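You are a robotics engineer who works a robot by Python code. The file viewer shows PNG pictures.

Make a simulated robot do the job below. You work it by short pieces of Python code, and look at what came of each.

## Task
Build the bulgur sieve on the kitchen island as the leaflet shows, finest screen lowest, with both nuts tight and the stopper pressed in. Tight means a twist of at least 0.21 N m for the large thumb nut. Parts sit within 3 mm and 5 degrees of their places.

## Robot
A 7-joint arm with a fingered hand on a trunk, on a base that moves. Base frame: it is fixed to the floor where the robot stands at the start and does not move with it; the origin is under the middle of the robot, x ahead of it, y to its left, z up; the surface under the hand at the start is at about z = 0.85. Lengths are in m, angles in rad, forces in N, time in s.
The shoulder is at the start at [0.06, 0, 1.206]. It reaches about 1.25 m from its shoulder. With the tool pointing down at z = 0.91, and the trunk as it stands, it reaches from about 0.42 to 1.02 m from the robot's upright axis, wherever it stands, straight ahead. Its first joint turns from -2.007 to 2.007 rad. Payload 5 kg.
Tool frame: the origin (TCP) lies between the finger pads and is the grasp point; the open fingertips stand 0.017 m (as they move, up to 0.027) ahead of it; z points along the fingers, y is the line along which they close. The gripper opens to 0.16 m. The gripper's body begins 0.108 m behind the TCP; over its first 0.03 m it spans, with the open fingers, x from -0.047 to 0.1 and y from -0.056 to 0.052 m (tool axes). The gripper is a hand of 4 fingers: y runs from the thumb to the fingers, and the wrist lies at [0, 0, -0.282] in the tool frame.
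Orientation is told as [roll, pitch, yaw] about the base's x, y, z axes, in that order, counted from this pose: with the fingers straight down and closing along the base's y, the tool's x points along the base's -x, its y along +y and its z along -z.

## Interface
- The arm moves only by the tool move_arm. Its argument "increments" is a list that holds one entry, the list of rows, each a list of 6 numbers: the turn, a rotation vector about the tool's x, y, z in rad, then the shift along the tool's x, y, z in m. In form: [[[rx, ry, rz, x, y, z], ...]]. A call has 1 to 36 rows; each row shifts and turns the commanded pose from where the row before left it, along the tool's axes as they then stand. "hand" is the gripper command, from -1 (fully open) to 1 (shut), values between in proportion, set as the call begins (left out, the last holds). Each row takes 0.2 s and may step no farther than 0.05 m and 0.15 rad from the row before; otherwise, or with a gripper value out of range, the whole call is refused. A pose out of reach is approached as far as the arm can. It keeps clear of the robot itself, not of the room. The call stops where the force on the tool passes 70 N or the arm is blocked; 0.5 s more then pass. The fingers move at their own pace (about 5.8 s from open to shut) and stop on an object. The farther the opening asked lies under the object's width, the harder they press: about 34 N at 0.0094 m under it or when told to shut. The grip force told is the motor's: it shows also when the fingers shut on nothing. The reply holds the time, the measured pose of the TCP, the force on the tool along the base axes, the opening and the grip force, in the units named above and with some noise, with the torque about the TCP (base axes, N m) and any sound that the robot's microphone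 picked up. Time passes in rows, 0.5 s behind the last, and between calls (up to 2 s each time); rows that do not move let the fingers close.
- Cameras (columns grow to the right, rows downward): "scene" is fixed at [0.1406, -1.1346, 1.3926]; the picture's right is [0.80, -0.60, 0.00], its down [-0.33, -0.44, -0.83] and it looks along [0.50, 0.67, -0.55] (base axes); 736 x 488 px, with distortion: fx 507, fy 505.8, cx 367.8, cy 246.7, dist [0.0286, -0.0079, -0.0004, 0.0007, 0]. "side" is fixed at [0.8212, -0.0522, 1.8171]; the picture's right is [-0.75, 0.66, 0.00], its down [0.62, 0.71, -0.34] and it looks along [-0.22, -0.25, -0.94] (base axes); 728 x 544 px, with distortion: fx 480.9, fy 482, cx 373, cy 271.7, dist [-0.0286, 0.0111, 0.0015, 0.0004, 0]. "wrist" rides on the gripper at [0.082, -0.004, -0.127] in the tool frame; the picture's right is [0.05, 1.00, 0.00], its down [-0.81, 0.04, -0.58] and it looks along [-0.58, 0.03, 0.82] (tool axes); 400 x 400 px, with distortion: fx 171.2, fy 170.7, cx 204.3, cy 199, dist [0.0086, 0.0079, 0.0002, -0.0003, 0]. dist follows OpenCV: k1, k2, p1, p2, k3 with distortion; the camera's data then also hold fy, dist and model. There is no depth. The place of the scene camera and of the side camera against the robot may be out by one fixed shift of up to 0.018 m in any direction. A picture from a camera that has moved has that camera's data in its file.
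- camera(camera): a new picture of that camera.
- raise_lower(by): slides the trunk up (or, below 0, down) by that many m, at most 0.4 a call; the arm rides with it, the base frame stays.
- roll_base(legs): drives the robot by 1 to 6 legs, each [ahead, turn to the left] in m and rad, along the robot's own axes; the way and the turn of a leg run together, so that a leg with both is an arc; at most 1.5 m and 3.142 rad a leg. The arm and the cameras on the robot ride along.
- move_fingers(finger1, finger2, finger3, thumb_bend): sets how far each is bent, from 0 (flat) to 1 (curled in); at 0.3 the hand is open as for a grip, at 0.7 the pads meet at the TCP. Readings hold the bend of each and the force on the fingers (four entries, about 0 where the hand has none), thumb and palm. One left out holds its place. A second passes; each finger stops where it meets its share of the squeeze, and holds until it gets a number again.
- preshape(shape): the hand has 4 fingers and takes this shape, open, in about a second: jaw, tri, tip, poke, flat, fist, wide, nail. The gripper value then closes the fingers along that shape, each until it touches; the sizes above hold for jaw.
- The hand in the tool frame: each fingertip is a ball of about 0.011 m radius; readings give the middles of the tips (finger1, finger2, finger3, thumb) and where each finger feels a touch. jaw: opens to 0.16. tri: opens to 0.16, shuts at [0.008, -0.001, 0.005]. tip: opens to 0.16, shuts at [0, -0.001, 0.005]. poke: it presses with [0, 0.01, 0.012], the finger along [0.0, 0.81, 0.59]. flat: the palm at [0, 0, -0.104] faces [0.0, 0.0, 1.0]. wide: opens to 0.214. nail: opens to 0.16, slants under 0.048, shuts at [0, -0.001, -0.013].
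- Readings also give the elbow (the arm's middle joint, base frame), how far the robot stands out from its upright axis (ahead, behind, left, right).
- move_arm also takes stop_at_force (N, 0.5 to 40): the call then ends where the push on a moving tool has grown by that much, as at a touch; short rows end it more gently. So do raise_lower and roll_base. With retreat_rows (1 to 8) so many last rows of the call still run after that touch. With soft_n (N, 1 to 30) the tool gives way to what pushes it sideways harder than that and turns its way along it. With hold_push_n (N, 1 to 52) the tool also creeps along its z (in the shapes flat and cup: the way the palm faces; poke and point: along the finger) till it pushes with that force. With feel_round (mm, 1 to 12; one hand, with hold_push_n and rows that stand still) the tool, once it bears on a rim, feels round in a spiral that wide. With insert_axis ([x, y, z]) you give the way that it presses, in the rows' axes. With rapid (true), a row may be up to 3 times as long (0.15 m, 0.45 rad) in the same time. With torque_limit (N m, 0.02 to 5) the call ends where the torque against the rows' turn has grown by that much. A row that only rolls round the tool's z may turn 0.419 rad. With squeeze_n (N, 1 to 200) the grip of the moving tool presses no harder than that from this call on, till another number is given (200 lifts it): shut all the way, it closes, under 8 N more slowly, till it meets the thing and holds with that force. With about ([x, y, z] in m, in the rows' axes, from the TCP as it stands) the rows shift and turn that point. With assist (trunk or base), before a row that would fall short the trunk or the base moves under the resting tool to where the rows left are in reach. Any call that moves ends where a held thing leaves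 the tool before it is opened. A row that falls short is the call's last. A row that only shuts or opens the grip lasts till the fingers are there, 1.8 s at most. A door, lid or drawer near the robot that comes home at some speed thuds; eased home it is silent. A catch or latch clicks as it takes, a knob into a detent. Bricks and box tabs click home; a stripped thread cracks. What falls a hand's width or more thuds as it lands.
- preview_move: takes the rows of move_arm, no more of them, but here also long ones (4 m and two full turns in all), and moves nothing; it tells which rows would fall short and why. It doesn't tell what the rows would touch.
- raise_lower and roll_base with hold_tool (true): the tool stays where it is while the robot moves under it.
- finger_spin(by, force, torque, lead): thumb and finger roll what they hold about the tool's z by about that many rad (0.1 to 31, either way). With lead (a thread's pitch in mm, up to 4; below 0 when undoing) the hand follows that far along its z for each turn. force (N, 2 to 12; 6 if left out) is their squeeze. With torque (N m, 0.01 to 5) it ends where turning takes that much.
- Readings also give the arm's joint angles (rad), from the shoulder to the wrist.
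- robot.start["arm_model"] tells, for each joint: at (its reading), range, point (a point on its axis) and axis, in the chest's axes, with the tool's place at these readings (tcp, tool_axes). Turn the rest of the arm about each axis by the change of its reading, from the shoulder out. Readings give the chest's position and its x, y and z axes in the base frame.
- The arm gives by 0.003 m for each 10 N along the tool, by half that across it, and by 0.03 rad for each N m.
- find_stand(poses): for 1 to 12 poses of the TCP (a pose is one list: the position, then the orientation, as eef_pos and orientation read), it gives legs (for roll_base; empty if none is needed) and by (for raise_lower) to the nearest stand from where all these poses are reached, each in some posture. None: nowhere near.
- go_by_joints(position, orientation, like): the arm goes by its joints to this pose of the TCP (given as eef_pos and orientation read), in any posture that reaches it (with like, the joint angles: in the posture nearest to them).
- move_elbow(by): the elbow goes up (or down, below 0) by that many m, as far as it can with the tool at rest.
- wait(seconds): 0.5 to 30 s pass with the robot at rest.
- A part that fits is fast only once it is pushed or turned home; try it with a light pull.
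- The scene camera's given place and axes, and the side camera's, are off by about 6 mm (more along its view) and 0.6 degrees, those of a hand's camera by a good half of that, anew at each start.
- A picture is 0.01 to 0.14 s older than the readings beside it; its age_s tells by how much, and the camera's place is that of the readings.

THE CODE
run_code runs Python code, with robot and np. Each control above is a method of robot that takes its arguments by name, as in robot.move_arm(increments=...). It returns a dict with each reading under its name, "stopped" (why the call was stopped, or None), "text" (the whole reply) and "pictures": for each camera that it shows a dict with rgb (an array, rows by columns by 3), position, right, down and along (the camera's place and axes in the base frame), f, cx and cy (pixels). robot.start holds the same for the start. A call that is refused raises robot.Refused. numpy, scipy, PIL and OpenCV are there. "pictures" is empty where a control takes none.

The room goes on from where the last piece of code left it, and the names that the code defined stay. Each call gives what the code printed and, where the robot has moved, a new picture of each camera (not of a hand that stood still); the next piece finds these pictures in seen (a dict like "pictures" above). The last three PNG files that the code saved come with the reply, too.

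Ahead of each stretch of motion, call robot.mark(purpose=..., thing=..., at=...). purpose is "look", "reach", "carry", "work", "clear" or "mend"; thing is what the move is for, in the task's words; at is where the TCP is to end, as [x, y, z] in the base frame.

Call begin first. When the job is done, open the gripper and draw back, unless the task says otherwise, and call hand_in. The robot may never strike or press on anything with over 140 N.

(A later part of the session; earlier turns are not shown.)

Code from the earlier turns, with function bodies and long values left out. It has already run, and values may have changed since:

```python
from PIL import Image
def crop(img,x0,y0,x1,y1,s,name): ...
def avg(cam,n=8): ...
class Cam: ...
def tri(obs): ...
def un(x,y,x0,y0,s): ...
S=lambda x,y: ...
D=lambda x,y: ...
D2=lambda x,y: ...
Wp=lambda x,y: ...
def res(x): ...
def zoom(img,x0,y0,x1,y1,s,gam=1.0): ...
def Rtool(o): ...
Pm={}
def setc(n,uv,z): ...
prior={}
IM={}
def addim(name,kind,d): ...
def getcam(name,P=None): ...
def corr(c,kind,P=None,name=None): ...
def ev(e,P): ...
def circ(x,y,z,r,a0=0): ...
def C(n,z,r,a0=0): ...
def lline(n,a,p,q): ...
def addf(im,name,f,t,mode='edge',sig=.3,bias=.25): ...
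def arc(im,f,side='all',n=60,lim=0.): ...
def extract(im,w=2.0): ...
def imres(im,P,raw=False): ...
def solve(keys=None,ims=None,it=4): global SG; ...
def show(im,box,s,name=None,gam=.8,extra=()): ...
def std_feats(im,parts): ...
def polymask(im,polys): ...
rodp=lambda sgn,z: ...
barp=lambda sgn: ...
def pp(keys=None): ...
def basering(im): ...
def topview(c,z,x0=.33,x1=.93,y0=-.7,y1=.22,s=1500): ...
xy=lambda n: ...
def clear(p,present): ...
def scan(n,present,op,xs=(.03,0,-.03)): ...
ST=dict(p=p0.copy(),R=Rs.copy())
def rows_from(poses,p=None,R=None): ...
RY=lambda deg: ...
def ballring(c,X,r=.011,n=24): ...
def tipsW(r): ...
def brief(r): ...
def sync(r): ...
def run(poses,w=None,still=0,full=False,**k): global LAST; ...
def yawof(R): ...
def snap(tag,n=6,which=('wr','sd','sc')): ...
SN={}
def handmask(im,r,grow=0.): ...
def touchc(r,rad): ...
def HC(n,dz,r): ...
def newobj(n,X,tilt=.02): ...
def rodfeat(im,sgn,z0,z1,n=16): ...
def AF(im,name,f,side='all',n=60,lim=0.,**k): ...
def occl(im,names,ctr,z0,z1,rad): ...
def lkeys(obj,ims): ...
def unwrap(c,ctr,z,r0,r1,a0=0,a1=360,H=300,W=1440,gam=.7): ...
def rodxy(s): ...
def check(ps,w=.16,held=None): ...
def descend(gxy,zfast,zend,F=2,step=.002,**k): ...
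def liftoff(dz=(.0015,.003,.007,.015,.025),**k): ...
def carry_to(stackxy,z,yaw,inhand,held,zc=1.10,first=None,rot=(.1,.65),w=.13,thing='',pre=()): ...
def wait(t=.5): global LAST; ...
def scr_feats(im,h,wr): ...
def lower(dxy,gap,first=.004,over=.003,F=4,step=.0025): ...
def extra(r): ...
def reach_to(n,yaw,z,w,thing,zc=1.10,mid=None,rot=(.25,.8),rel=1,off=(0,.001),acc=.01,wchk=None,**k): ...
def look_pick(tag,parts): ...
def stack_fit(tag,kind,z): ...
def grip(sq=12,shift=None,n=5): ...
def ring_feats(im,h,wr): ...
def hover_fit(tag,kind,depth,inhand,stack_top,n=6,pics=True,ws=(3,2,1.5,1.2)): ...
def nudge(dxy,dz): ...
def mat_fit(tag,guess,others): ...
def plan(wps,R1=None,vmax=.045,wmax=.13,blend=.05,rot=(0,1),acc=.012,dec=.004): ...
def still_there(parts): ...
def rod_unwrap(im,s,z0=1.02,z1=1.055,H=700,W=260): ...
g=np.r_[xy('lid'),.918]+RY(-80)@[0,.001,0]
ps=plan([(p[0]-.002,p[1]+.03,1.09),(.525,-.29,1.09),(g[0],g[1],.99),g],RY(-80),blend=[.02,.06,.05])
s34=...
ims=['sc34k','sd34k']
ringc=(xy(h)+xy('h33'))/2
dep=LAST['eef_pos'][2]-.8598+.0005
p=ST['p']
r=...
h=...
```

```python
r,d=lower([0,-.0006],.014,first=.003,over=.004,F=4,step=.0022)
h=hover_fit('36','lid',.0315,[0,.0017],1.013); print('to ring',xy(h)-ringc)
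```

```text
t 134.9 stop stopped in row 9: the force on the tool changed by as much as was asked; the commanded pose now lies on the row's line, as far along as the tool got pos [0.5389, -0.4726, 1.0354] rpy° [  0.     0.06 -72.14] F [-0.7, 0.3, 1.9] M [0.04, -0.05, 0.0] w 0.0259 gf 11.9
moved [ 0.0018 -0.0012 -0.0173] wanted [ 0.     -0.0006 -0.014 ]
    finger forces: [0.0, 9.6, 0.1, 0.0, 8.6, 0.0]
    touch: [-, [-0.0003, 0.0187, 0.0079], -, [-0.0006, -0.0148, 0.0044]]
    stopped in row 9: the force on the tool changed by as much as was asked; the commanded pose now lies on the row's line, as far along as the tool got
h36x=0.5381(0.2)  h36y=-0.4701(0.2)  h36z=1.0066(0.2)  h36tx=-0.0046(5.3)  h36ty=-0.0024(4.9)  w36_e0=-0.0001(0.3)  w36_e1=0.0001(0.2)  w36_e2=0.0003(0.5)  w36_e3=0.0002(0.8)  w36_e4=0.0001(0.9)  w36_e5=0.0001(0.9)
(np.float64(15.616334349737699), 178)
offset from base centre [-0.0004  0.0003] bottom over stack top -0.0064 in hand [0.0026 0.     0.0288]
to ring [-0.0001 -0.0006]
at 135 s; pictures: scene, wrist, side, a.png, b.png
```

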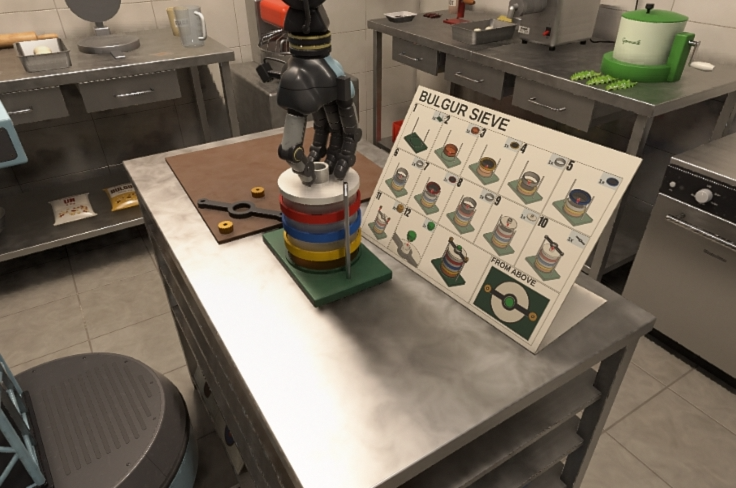

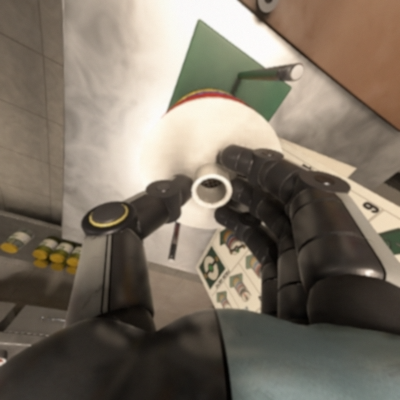

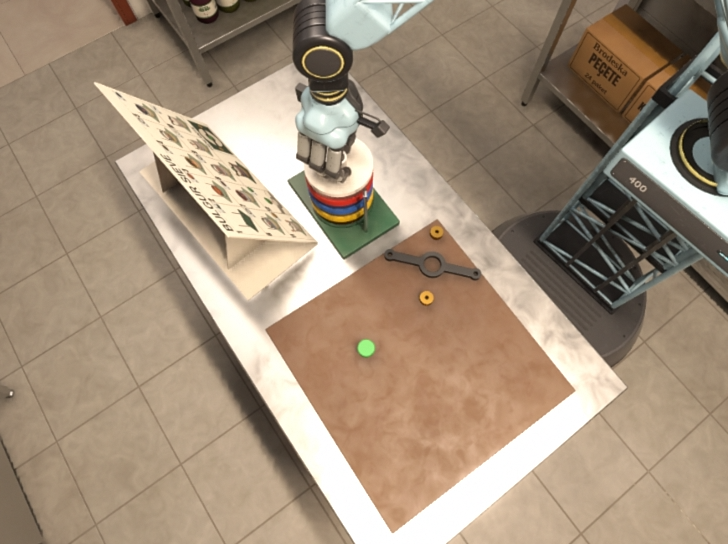

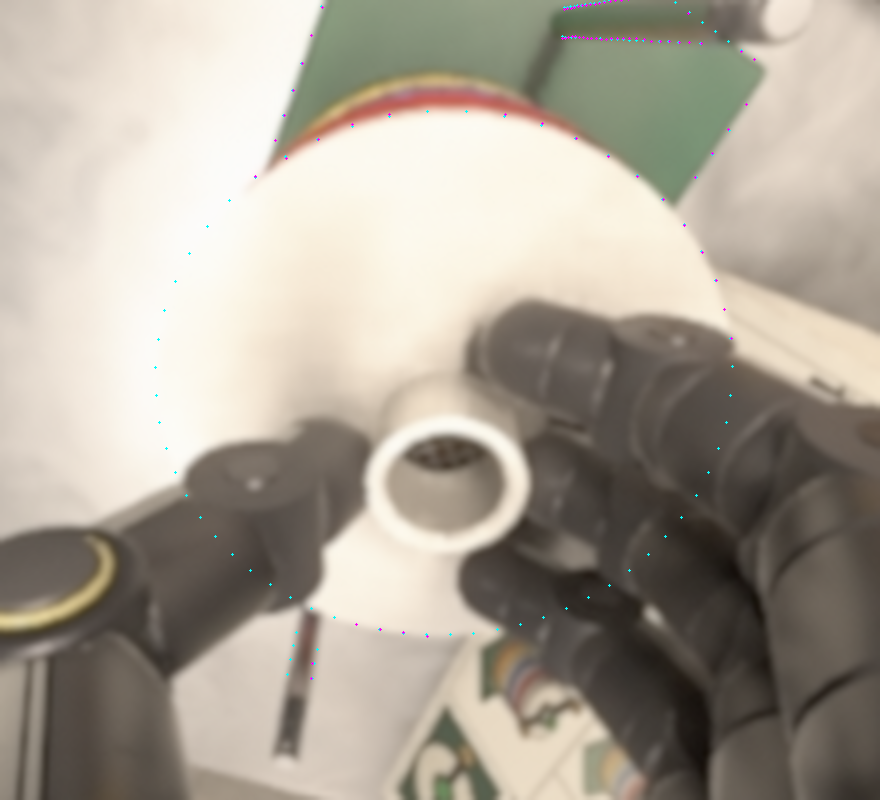

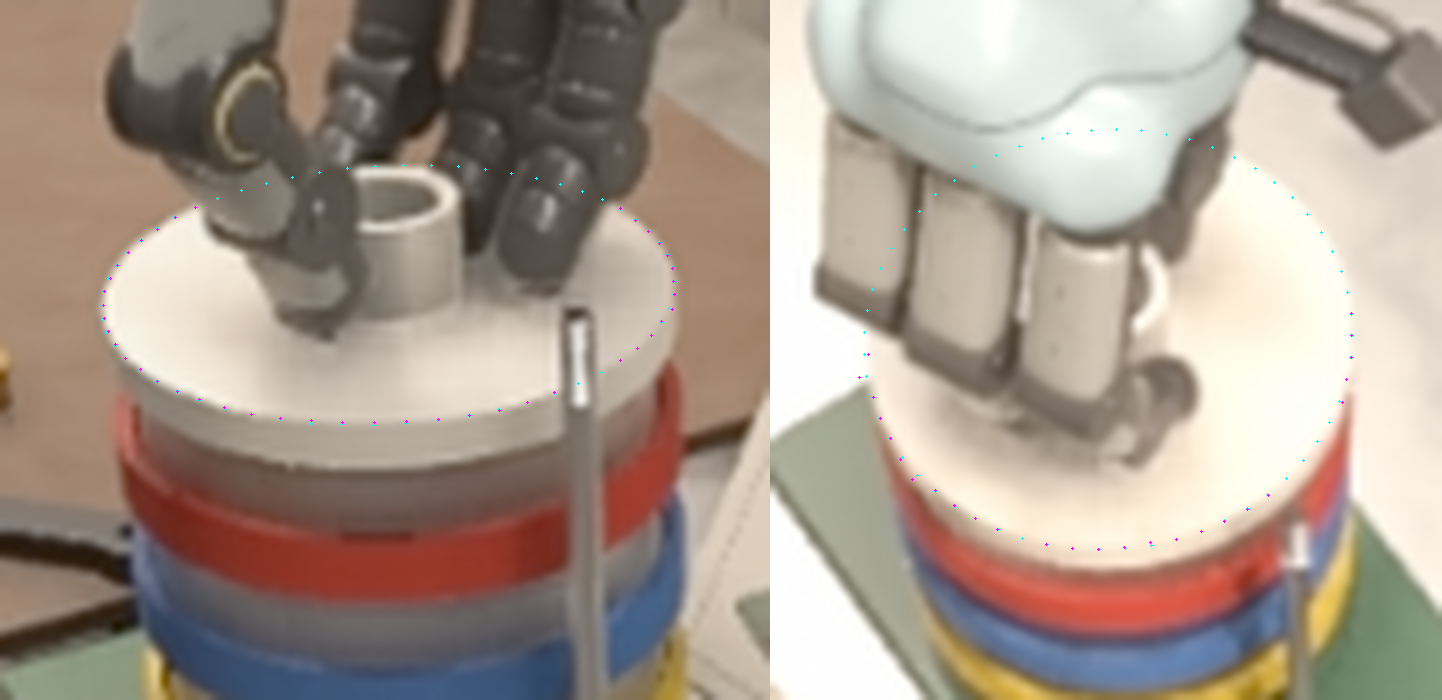

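```python
print(SN['36']['wr']['position'], ST['p'])
def camtcp(s):
    c=Cam(s['wr']); Rt=Rtool(s['r']['orientation']); return c.p-Rt@[.082,-.004,-.127]
print([ (t,np.round(camtcp(SN[t])-SN[t]['r']['eef_pos'],4)) for t in('1','13','22','30','33','34','35','36')])
ST['p'][2]=camtcp(SN['36'])[2]
yb=np.degrees(Pm['bar_a'])-180
r=reach_to('bar',yb,.900,.063,'black clamp bar',zc=1.09,off=(0,.0005),rot=(.1,.7))
if r:
    s37=snap('37'); look_pick('37',['bar','nA','nB','stp']); print(r['fingertips']); k37=stack_fit('37','lid',1.0066)
    def truetcp(tag): return camtcp(SN[tag])+[Pm['w%s_e%d'%(tag,j)] for j in range(3)]
    print(truetcp('37'), ST['R'].T@(np.r_[xy('bar'),Pm['zm']]-truetcp('37')))
```

```text
[ 0.5086 -0.3959  1.1625] [ 0.5368 -0.4699  1.0354]
[('1', array([ 0.0004,  0.0002, -0.0002])), ('13', array([-0.0001, -0.0006, -0.0013])), ('22', array([ 0.0007, -0.0006, -0.0005])), ('30', array([-0.0001, -0.0003, -0.0003])), ('33', array([-0.0002, -0.0019, -0.0031])), ('34', array([-0.0003, -0.0021, -0.0009])), ('35', array([ 0.0022, -0.0004, -0.0021])), ('36', array([-0.0014,  0.    ,  0.    ]))]
rows 19 clear rods (np.float64(0.02), 5) leaflet (np.float64(0.125), 0)
t 140.2 stop None pos [0.4947, -0.2294, 0.9008] rpy° [  0.17   0.11 -54.95] F [0.0, -0.4, 0.5] M [0.03, 0.02, 0.01] w 0.0635 gf 0.0
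    finger forces: [0.0, 0.0, 0.0, 0.1, 0.0, 0.1]
err [0.0005 0.0003 0.0008]
w37_e0=0.0002(0.2)  w37_e1=0.0002(0.3)  w37_e2=-0.0001(0.4)  w37_e3=0.0002(1.0)  w37_e4=-0.0002(1.0)  w37_e5=-0.0003(1.0)
[[0.0301, 0.0421, 0.006], [0.0002, 0.0416, 0.0066], [-0.0302, 0.0417, 0.0064], [0.0007, -0.0454, 0.0035]]
k37x=0.5380(0.2)  k37y=-0.4705(0.2)  k37z=1.0067(0.2)  k37tx=-0.0006(5.2)  k37ty=-0.0016(5.8)
(np.float64(4.733901948241751), 112) stack part offset [-0.0006 -0.0001]
[ 0.496  -0.2315  0.9006] [ 0.0025 -0.001   0.0408]
at 140 s; pictures: scene, wrist, side, a.png, b.png
```

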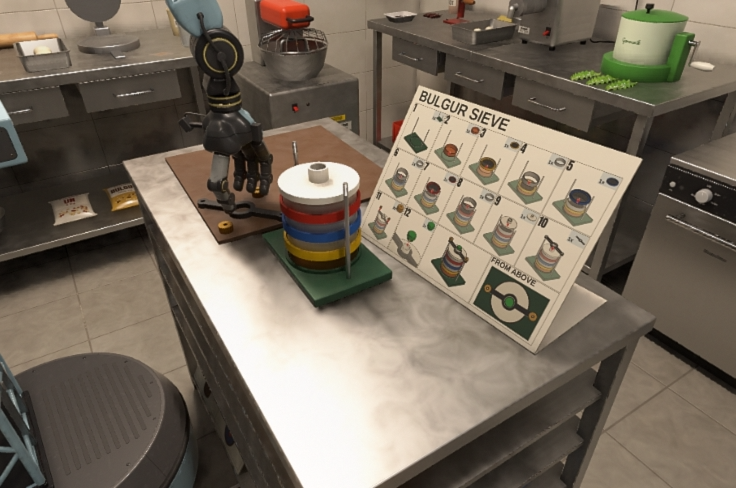

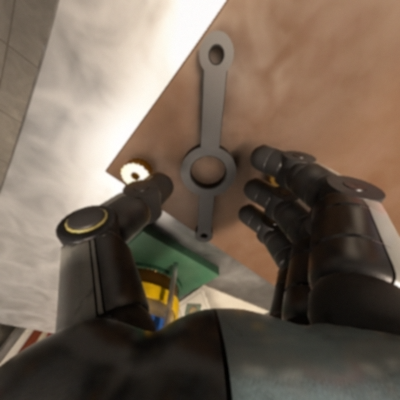

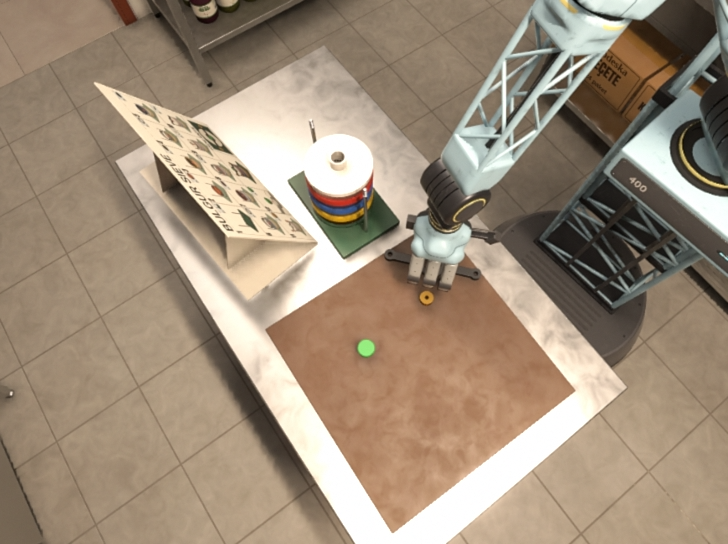

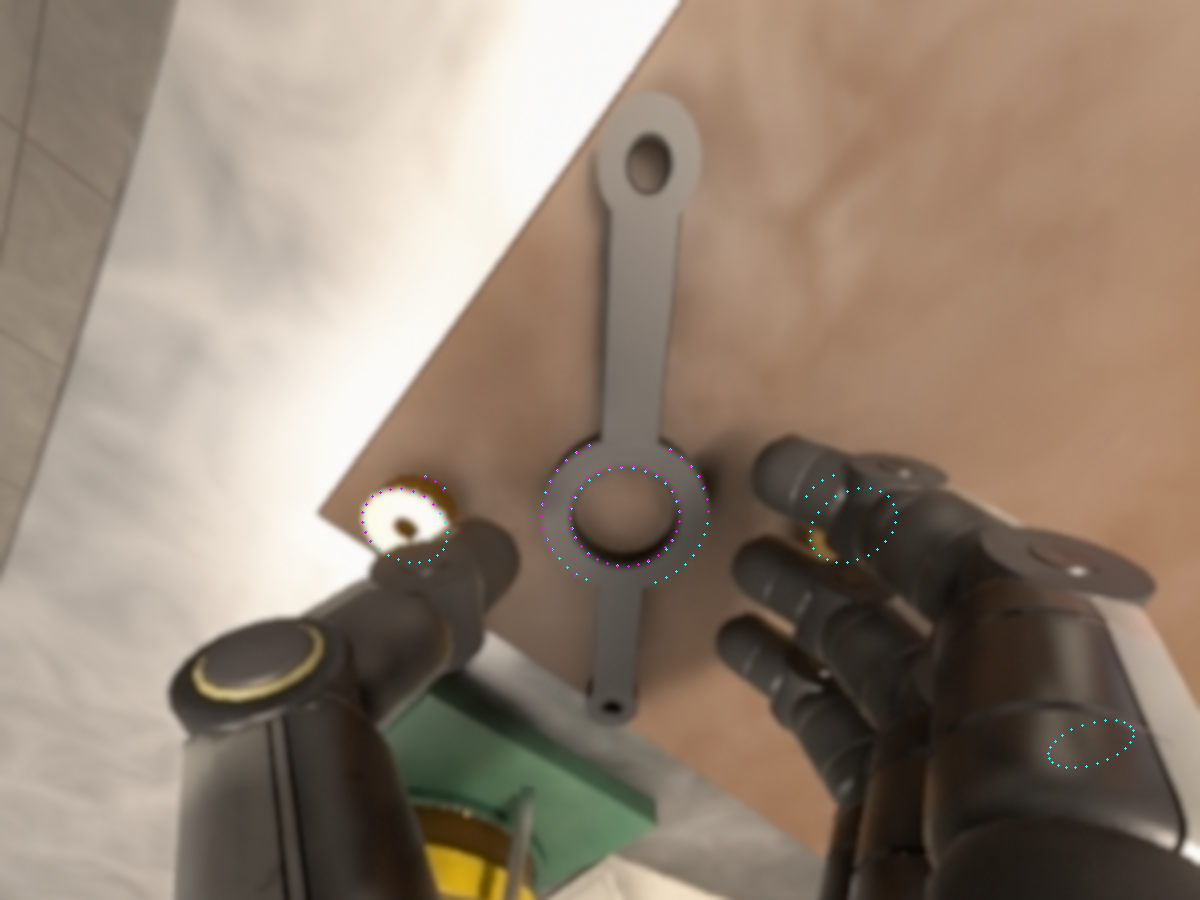

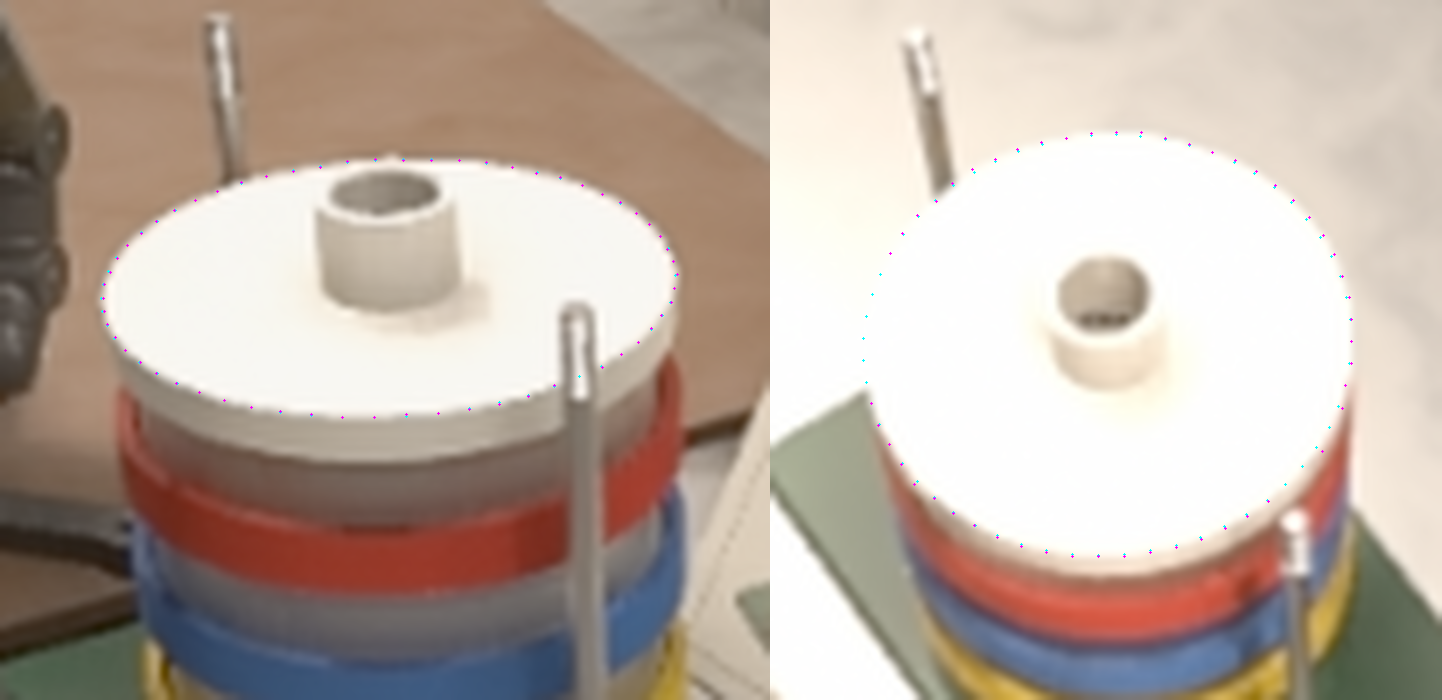

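```python
off=np.array([Rtool(SN[t]['r']['orientation']).T@(camtcp(SN[t])+[Pm['w%s_e%d'%(t,j)] for j in range(3)]-SN[t]['r']['eef_pos']) for t in SN if 'w'+t in IM])
MO=off.mean(0); print(MO,off.std(0))
def truetcp(tag): return camtcp(SN[tag])+[Pm['w%s_e%d'%(tag,j)] for j in range(3)]-Rtool(SN[tag]['r']['orientation'])@MO
print([np.round(Rtool(SN[t]['r']['orientation']).T@(np.r_[xy('h'+t),Pm['h'+t+'z']]-truetcp(t)),4) for t in('10','15','22','26','29','32','35','36')])
d=np.r_[xy('bar'),Pm['zm']]-truetcp('37'); print(ST['R'].T@d)
e=getcam('w37').onz([(626/3,165/3),(672/3,165/3),(649/3,134/3),(649/3,196/3),(597/3,160/3),(701/3,165/3),(609/3,300/3),(671/3,303/3)],Pm['zm']+Pm['bar_h']); print(np.linalg.norm(e[::2]-e[1::2],axis=1))
gxy=ST['p'][:2]+d[:2]+(ST['R']@[0,.0008,0])[:2]
r=descend(gxy,.885,.873,step=.0015); extra(r)
```

```text
[-0.001   0.0004  0.0005] [0.0008 0.0011 0.0007]
[array([-0.0002, -0.0016,  0.0184]), array([-0.0009, -0.0025,  0.027 ]), array([-0.0004, -0.0026,  0.0188]), array([ 0.0009, -0.002 ,  0.0269]), array([ 0.0001, -0.0014,  0.019 ]), array([ 0.0018, -0.0016,  0.0268]), array([0.0012, 0.0015, 0.0302]), array([0.001 , 0.0018, 0.0297])]
[ 0.0015 -0.0005  0.0413]
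[0.0107 0.0109 0.0243 0.0165]
t 143.1 stop stopped in row 12: the force on the tool changed by as much as was asked; the commanded pose now lies on the row's line, as far along as the tool got pos [0.495, -0.2296, 0.8787] rpy° [  0.29   0.   -54.95] F [-0.3, -0.1, 0.9] M [0.01, -0.07, -0.03] w 0.0634 gf 0.1
    finger forces: [0.0, 0.1, 0.7, 0.1, 0.1, 0.0]
    touch: [-, -, [-0.0308, 0.0422, 0.019], -]
    stopped in row 12: the force on the tool changed by as much as was asked; the commanded pose now lies on the row's line, as far along as the tool got
at 143 s; pictures: scene, wrist, side
```

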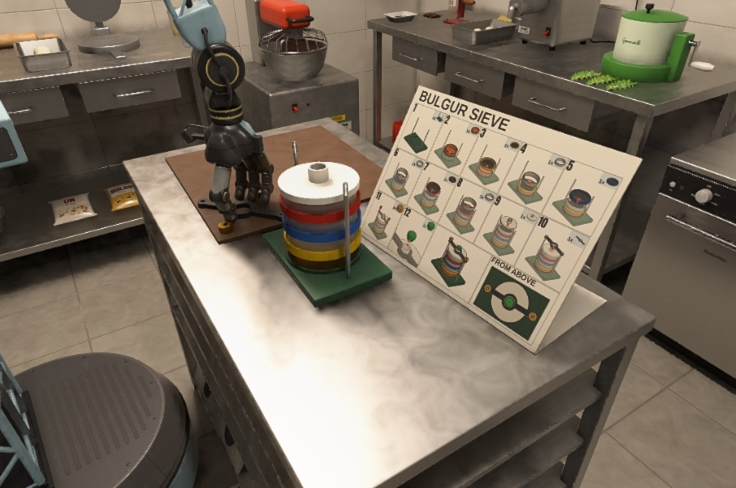

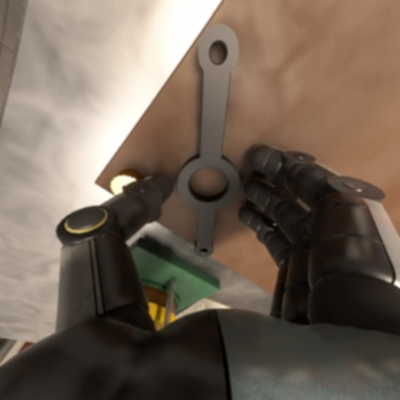

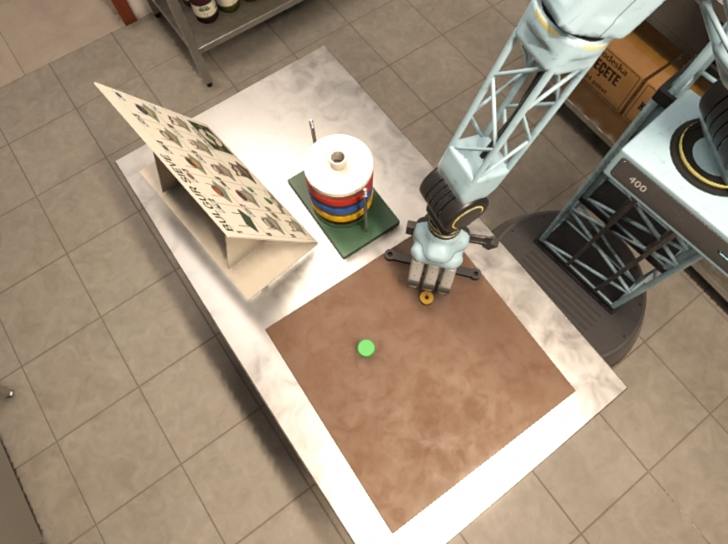

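```python
r=run([],w=0,still=1,squeeze_n=12); extra(r); print(r['fingertips'])
s38=snap('38'); Image.fromarray(np.hstack([zoom(s38['wr']['rgb'],120,120,300,270,6,.6),zoom(s38['sc']['rgb'],195,170,285,245,12,.6)])).save('a.png')
```

```text
t 145.7 stop None pos [0.4951, -0.2295, 0.8786] rpy° [  0.29   0.11 -54.95] F [0.3, -0.4, 0.0] M [0.05, -0.03, -0.01] w 0.0408 gf 11.9
    mean force: [0.23, -0.03, 0.89]
    finger forces: [4.2, 3.8, 3.2, 0.1, 9.9, 0.1]
    touch: [[0.0243, 0.0149, 0.0073], [0.0014, 0.028, 0.0073], [-0.0238, 0.0128, 0.0068], [0.0012, -0.0279, 0.0051]]
[[0.0293, 0.0203, 0.0063], [0.001, 0.0358, 0.0061], [-0.0294, 0.0178, 0.0065], [-0.0007, -0.0383, 0.004]]
at 146 s; pictures: scene, wrist, side
```

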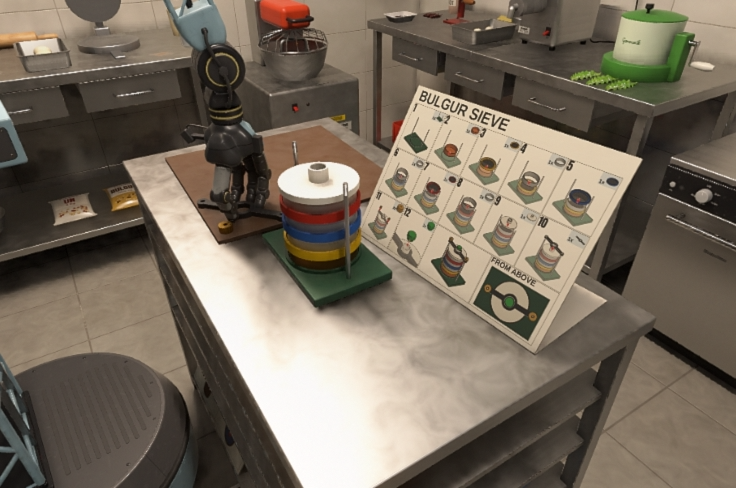

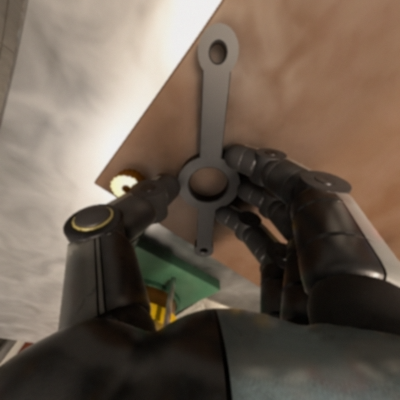

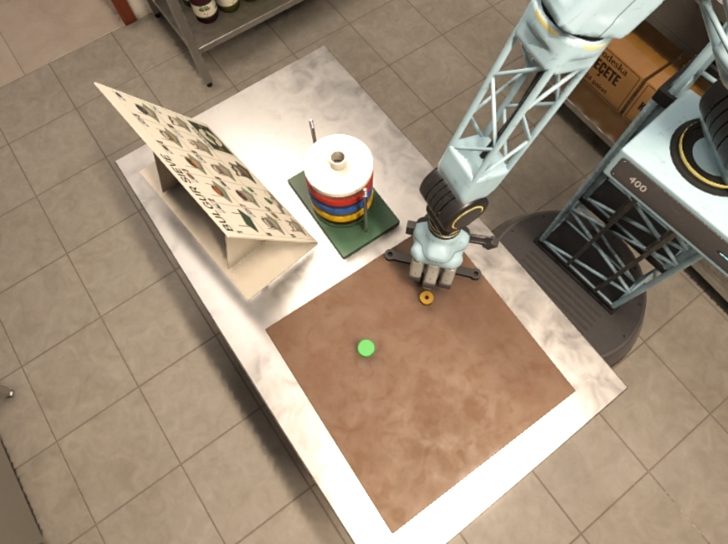

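```python
robot.mark(purpose='carry',thing='black clamp bar',at=[Pm['bx'],Pm['by'],1.036])
r=liftoff(dz=(.002,.006,.013,.022,.028)); extra(r); print(r['fingertips'])
Pm['hole_r']=.0054; Pm['bar_re']=.0121; Pm['bar_w']=.0082
def BF(h,loc):
    def f(P,t):
        L=loc(P,t); a=P[h+'a']; x=L[:,0]*np.cos(a)-L[:,1]*np.sin(a); y=L[:,0]*np.sin(a)+L[:,1]*np.cos(a); z=L[:,2]; tx,ty=P[h+'tx'],P[h+'ty']
        return np.c_[P[h+'x']+x+tx*z,P[h+'y']+y+ty*z,P[h+'z']+z-tx*x-ty*y]
    return f
def lc(cx,r,z='bar_h'): return lambda P,t:np.c_[ev(cx,P)+ev(r,P)*np.cos(t),ev(r,P)*np.sin(t),np.full(len(t),ev(z,P))]
def ll(x0,x1,y,z='bar_h'): return lambda P,t:np.c_[x0+(x1-x0)*t,np.full(len(t),ev(y,P)),np.full(len(t),ev(z,P))]
def bar_feats(im,h):
    wr=IM[im]['kind']=='wr'; cp=getcam(im).p
    for s in '+-':
        AF(im,'hole'+s,BF(h,lc(s+'bar_L','hole_r')),n=16,sig=.3,bias=.4)
        f=BF(h,lc(s+'bar_L','bar_re')); t=arc(im,f,'far',30,.03); addf(im,'end'+s,f,t[np.cos(t)*(1 if s=='+' else -1)>-.6],bias=.3)
        for q in '+-':
            f=BF(h,ll(.034*(1 if s=='+' else -1),.08*(1 if s=='+' else -1),q+'bar_w')); m=f(Pm,np.array([.5]))[0]; n=np.array([-np.sin(Pm[h+'a']),np.cos(Pm[h+'a']),0])*(1 if q=='+' else -1); v=(cp-m)/np.linalg.norm(cp-m)
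            if n@v<.03 or n@v>.3: addf(im,'arm'+s+q,f,np.linspace(0,1,12),bias=.3)
    AF(im,'hubI',BF(h,lc(0,'bar_ri')),n=30,sig=.4)
    f=BF(h,lc(0,'bar_ro')); t=arc(im,f,'far',40,.03); addf(im,'hubO',f,t[abs(np.sin(t))>.45],sig=.4)
def bar_fit(tag,inh,da,others=None,fixed=True):
    s=snap(tag); h='h'+tag; ims=['w'+tag,'sc'+tag,'sd'+tag] if fixed else ['w'+tag]
    for k,im in zip(('wr','sc','sd'),ims): addim(im,k,s[k]); handmask(im,s['r'],-.004)
    w=ims[0]; Rt=Rtool(s['r']['orientation'])
    for j in range(3): prior[w+'_e%d'%j]=(0,.0008)
    if others: std_feats(w,others)
    else:
        std_feats(w,['base']); occl(w,['be'],xy('b'),.87,1.017,.069); AF(w,'lidT',HC(k37,'lid_h','lid_r'),bias=.5,sig=.4)
    for ww in(3,1.5): extract(w,ww); solve(lkeys([],[w]),[w],it=2)
    newobj(h,truetcp(tag)+Rt@inh,.03); Pm[h+'a']=np.arctan2(Rt[1,0],Rt[0,0])+da; ks=lkeys([h],ims)+[h+'a']
    for im in ims: bar_feats(im,h)
    for ww in(3,2,1.5,1.2):
        for im in ims: extract(im,ww if im==w else 1.2)
        c=solve(ks,ims,it=2)
    pp(ks); inh=Rt.T@(np.r_[xy(h),Pm[h+'z']]-truetcp(tag)); da=Pm[h+'a']-np.arctan2(Rt[1,0],Rt[0,0]); print(c,'in hand',inh,'da',da)
    return h,inh,da
h,inh,da=bar_fit('39',[.001,0,.019],0,['nA','nB'],False); show('w39',(90,0,330,280),4,'a.png');
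```

```text
t 147.1 stop None pos [0.4945, -0.2298, 0.9075] rpy° [  0.17   0.11 -54.95] F [-0.3, 0.4, -0.4] M [0.0, -0.01, 0.01] w 0.041 gf 12.3
    finger forces: [4.3, 3.4, 3.3, 0.0, 10.1, 0.0]
    touch: [[0.0241, 0.0143, 0.0077], [0.0006, 0.027, 0.0072], [-0.0237, 0.0126, 0.0072], [0.0004, -0.0288, 0.0056]]
[[0.0299, 0.0185, 0.0065], [0.001, 0.0358, 0.0061], [-0.0294, 0.0178, 0.0065], [-0.0007, -0.0383, 0.004]]
h39x=0.4941(0.2)  h39y=-0.2306(0.5)  h39z=0.8873(0.7)  h39tx=-0.0168(12.8)  h39ty=0.0063(8.9)  w39_e0=-0.0002(0.2)  w39_e1=0.0002(0.5)  w39_e2=-0.0003(0.7)  w39_e3=0.0001(1.0)  w39_e4=0.0000(1.0)  w39_e5=-0.0000(1.0)  h39a=2.1812(1.2)
(np.float64(44.09679374735508), 156) in hand [-0.0006 -0.0008  0.0191] da -0.0013750819033910844
at 147 s; pictures: scene, wrist, side, a.png
```

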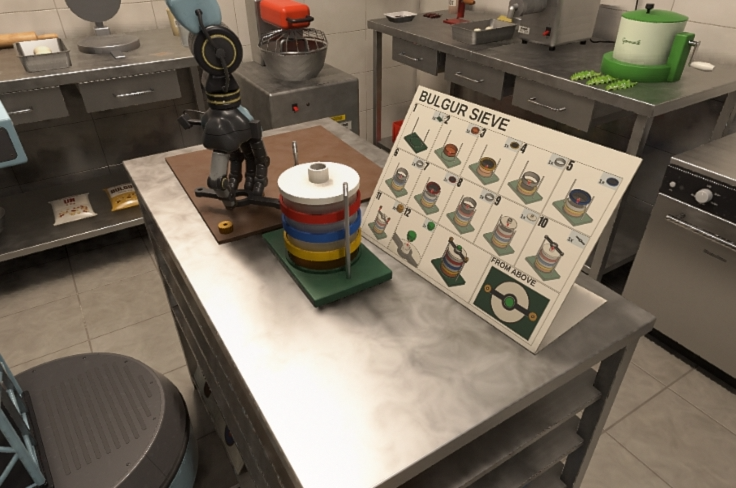

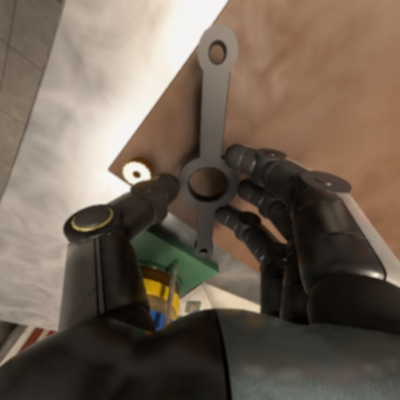

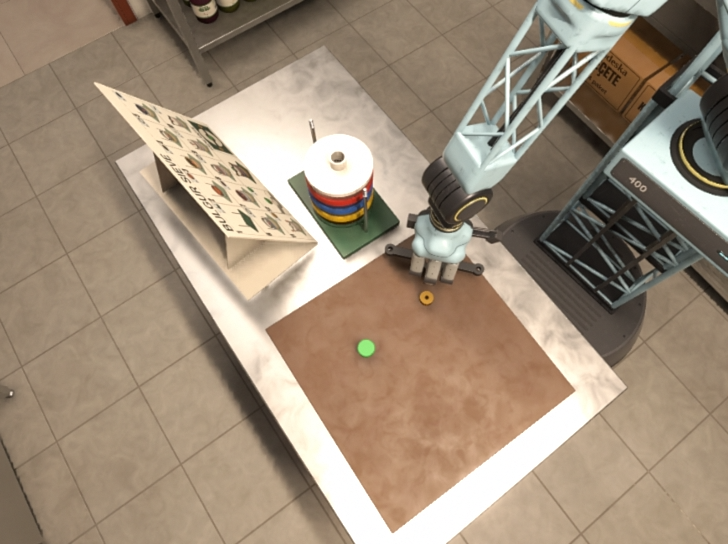

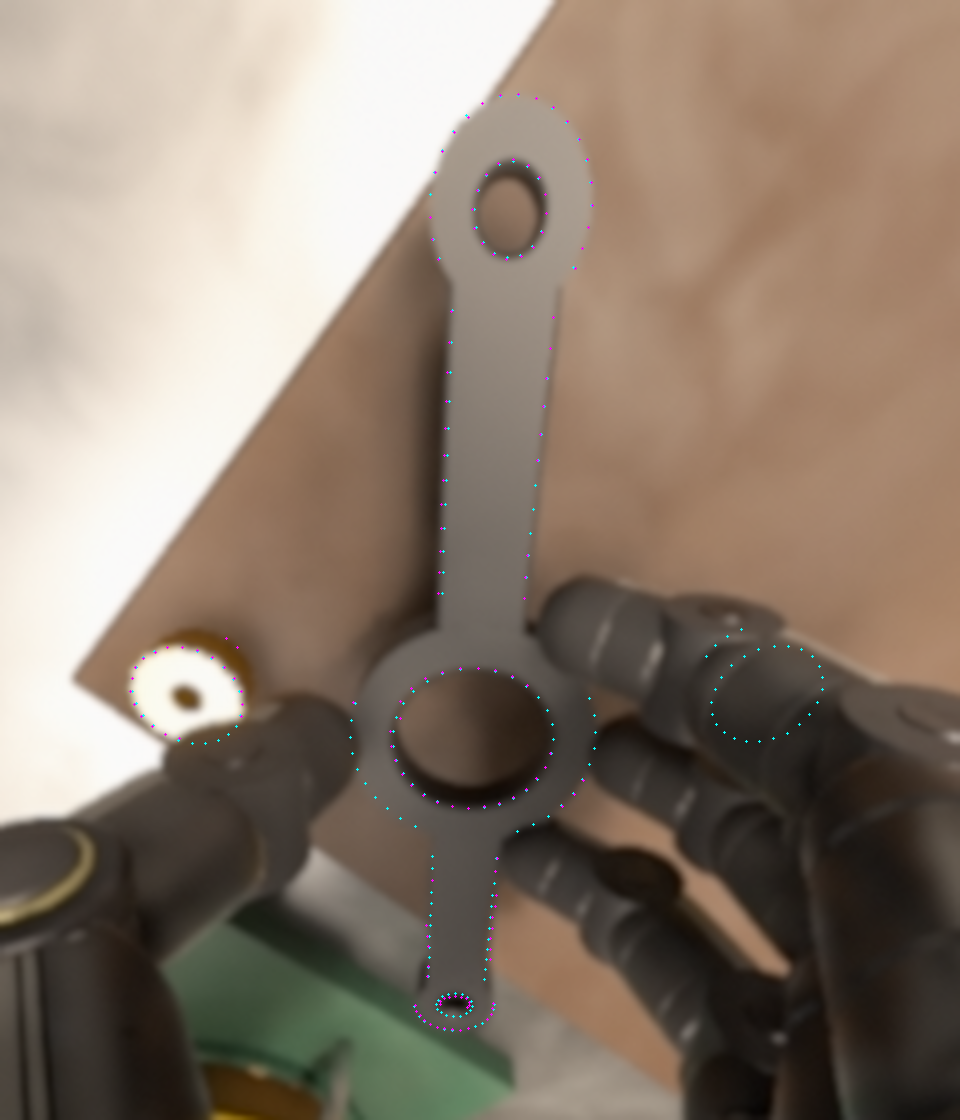

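```python
p=ST['p'].copy(); R1=RY(np.degrees(Pm['ba']-da)-180); tg=np.r_[xy('b')+[-.0005,.0005],1.0565]-R1@inh
ps=plan([(p[0],p[1],1.105),(tg[0],tg[1],1.10),tg],R1,blend=[.05,.02],rot=(.25,.85))
print([np.round(q,3) for q,_ in ps])
r=run(ps); extra(r)
h,inh,da=bar_fit('40',inh,da)
def bar_report(h):
    for s in '+-': print('hole',s,'to rod',BF(h,lc(s+'bar_L',0,0))(Pm,np.zeros(1))[0]-np.r_[rodxy(s),1.0495])
    tt=np.linspace(0,2*np.pi,20); ex=[np.c_[rodxy(s)[0]+.003*np.cos(tt),rodxy(s)[1]+.003*np.sin(tt),np.full(20,1.0495)] for s in '+-']; t=h[1:]
    show('w'+t,(90,0,330,280),4,'a.png',extra=ex); Image.fromarray(np.hstack([show('sc'+t,(275,115,375,215),8,gam=.65),show('sd'+t,(290,105,390,205),8)])).save('b.png')
bar_report(h)
```

```text
[array([ 0.494, -0.228,  0.913]), array([ 0.494, -0.228,  0.93 ]), array([ 0.494, -0.228,  0.958]), array([ 0.494, -0.228,  0.997]), array([ 0.494, -0.228,  1.04 ]), array([ 0.494, -0.231,  1.076]), array([ 0.498, -0.252,  1.1  ]), array([ 0.504, -0.283,  1.104]), array([ 0.509, -0.313,  1.103]), array([ 0.515, -0.342,  1.103]), array([ 0.52 , -0.37 ,  1.102]), array([ 0.525, -0.396,  1.102]), array([ 0.53 , -0.42 ,  1.101]), array([ 0.533, -0.44 ,  1.101]), array([ 0.536, -0.456,  1.1  ]), array([ 0.538, -0.467,  1.092]), array([ 0.539, -0.469,  1.084]), array([ 0.539, -0.469,  1.078]), array([ 0.539, -0.469,  1.076])]
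t 151.2 stop None pos [0.5399, -0.4715, 1.0742] rpy° [  0.     0.23 -96.43] F [-0.2, 0.2, -1.3] M [0.0, 0.02, -0.01] w 0.0406 gf 12.0
    finger forces: [4.0, 3.3, 3.2, 0.0, 9.9, 0.0]
    touch: [[0.0236, 0.0141, 0.0069], [0.0012, 0.0273, 0.0073], [-0.0237, 0.0126, 0.0072], [0.001, -0.0288, 0.0065]]
h40x=0.5386(0.1)  h40y=-0.4719(0.1)  h40z=1.0556(0.2)  h40tx=0.0069(9.7)  h40ty=-0.0066(2.0)  w40_e0=-0.0008(0.2)  w40_e1=-0.0001(0.2)  w40_e2=0.0013(0.2)  w40_e3=-0.0008(0.8)  w40_e4=-0.0002(0.8)  w40_e5=-0.0003(0.8)  h40a=1.4566(0.9)
(np.float64(82.78035119988019), 325) in hand [-0.0003 -0.0006  0.019 ] da -0.0020024640830456075
hole + to rod [-0.0001 -0.0008  0.0067]
hole - to rod [ 0.0001 -0.002   0.0056]
at 151 s; pictures: scene, wrist, side, a.png, b.png
```

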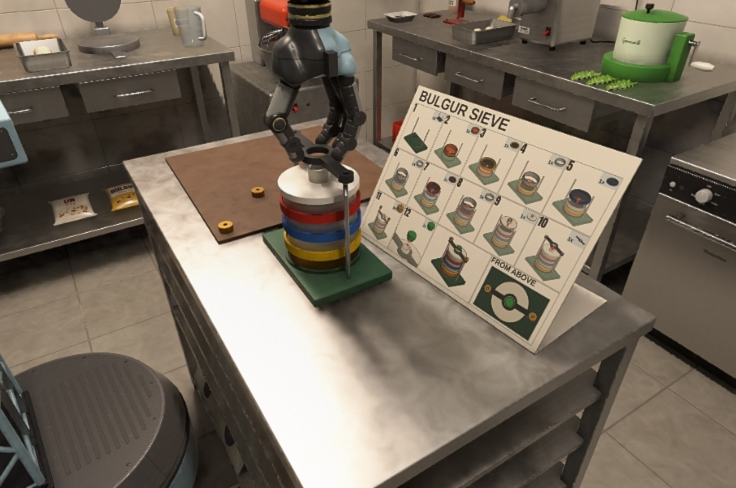

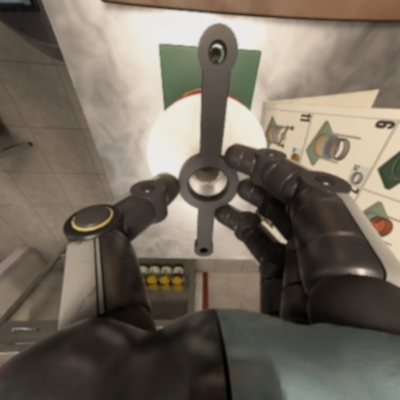

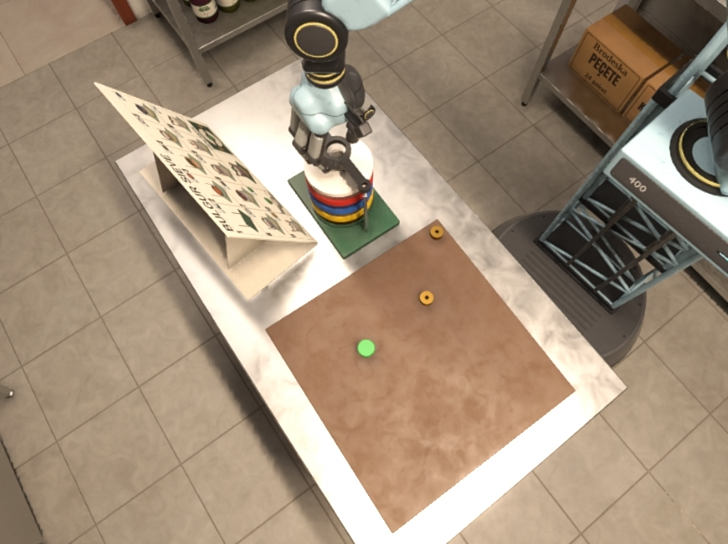

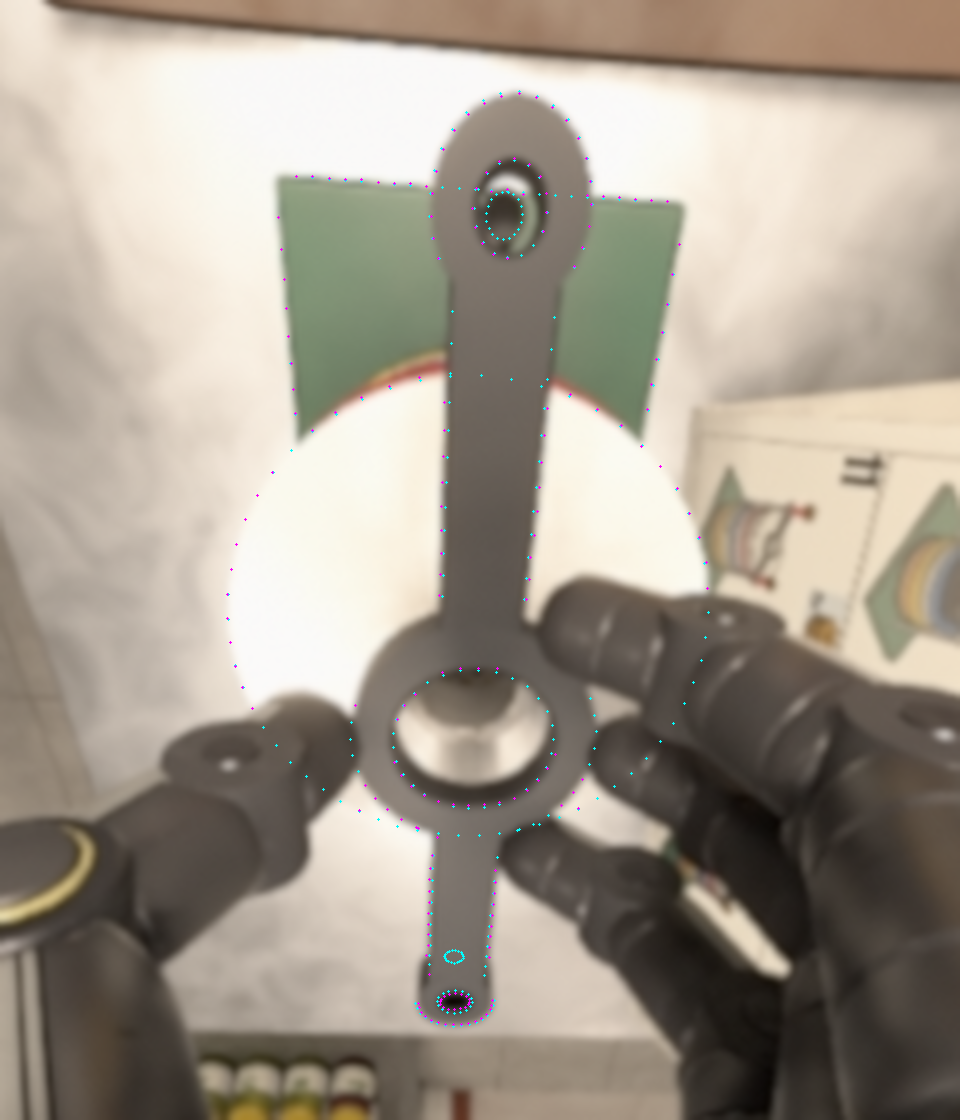

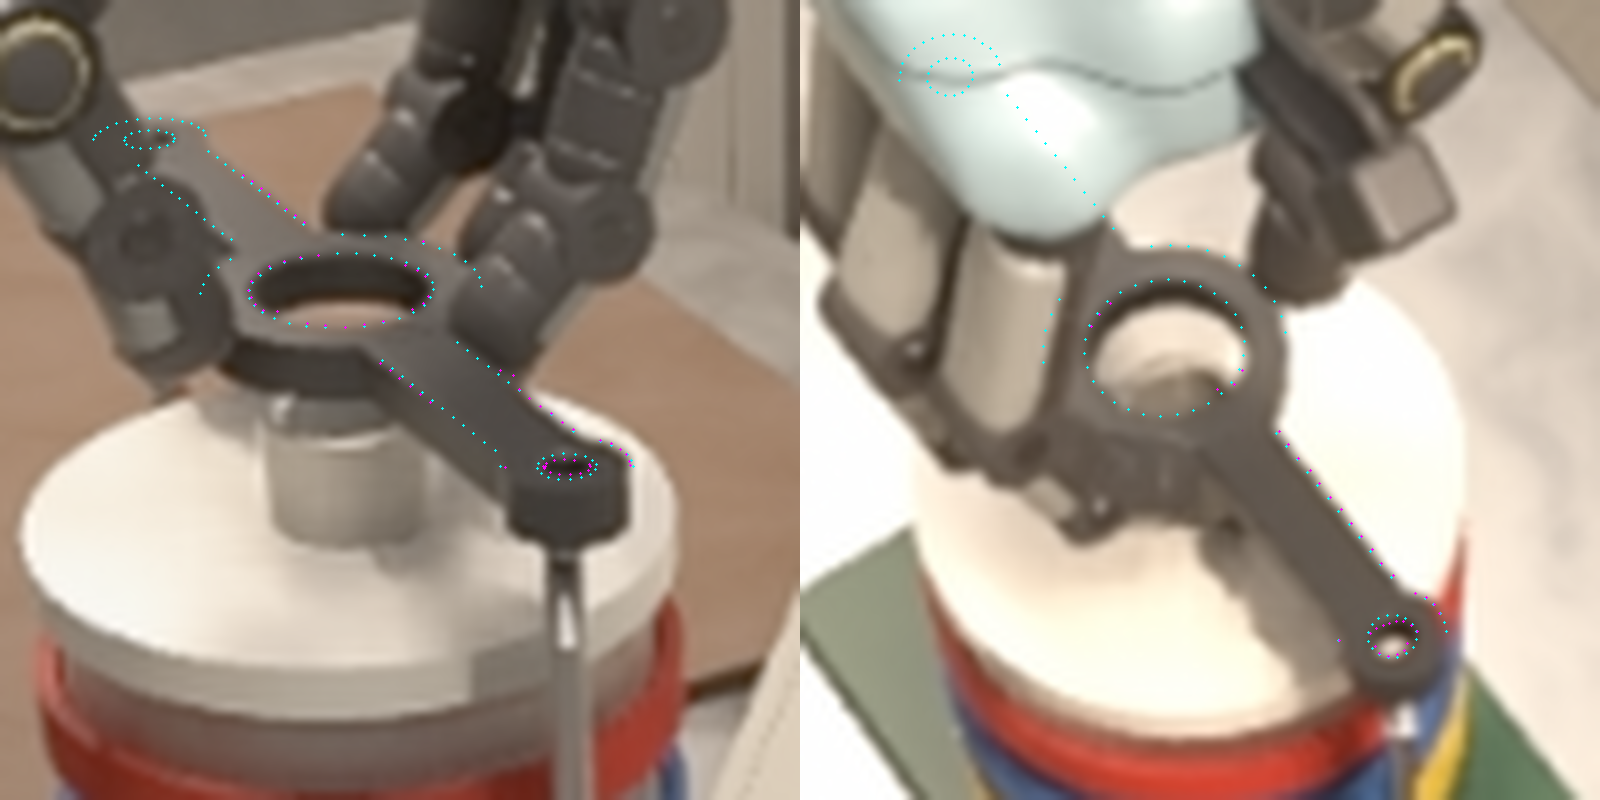

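```python
p=ST['p'].copy(); R=ST['R'].copy(); q=p+[-.0002,.0013,0]
zs=[.001,.0025,.0045,.0065,.0085,.011,.014,.017,.020,.024,.028,.032,.035,.0375,.0395,.0415]
ps=[(q-[0,0,z],R) for z in zs]; e0=np.array(LAST['eef_pos'])
r=run(ps,stop_at_force=3); extra(r); print(np.array(r['eef_pos'])-e0)
if r['stopped']: ST['R']=R; ST['p']=np.r_[q[:2],r['eef_pos'][2]]
h,inh,da=bar_fit('41',inh,da); bar_report(h)
```

```text
t 153.3 stop stopped in row 8: the force on the tool changed by as much as was asked; the commanded pose now lies on the row's line, as far along as the tool got pos [0.5397, -0.4698, 1.063] rpy° [  0.     0.23 -96.43] F [-0.1, 0.1, -1.3] M [-0.01, 0.02, -0.03] w 0.0403 gf 12.0
    finger forces: [4.8, 3.5, 3.8, 0.0, 9.8, 0.0]
    touch: [[0.0237, 0.0141, 0.006], [0.0015, 0.0269, 0.0064], [-0.0245, 0.0123, 0.0068], [0.0016, -0.0291, 0.0063]]
    stopped in row 8: the force on the tool changed by as much as was asked; the commanded pose now lies on the row's line, as far along as the tool got
[-0.0002  0.0017 -0.0112]
h41x=0.5379(0.1)  h41y=-0.4701(0.1)  h41z=1.0447(0.2)  h41tx=-0.0084(9.9)  h41ty=-0.0261(2.0)  w41_e0=-0.0004(0.2)  w41_e1=-0.0001(0.2)  w41_e2=0.0021(0.2)  w41_e3=-0.0011(0.8)  w41_e4=-0.0010(0.8)  w41_e5=-0.0003(0.8)  h41a=1.4546(1.0)
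(np.float64(76.62271181434531), 318) in hand [-0.0002 -0.0005  0.019 ] da -0.00404018370689152
hole + to rod [-0.0006  0.0009 -0.0024]
hole - to rod [-0.0007 -0.0003 -0.0073]
at 153 s; pictures: scene, wrist, side, a.png, b.png
```

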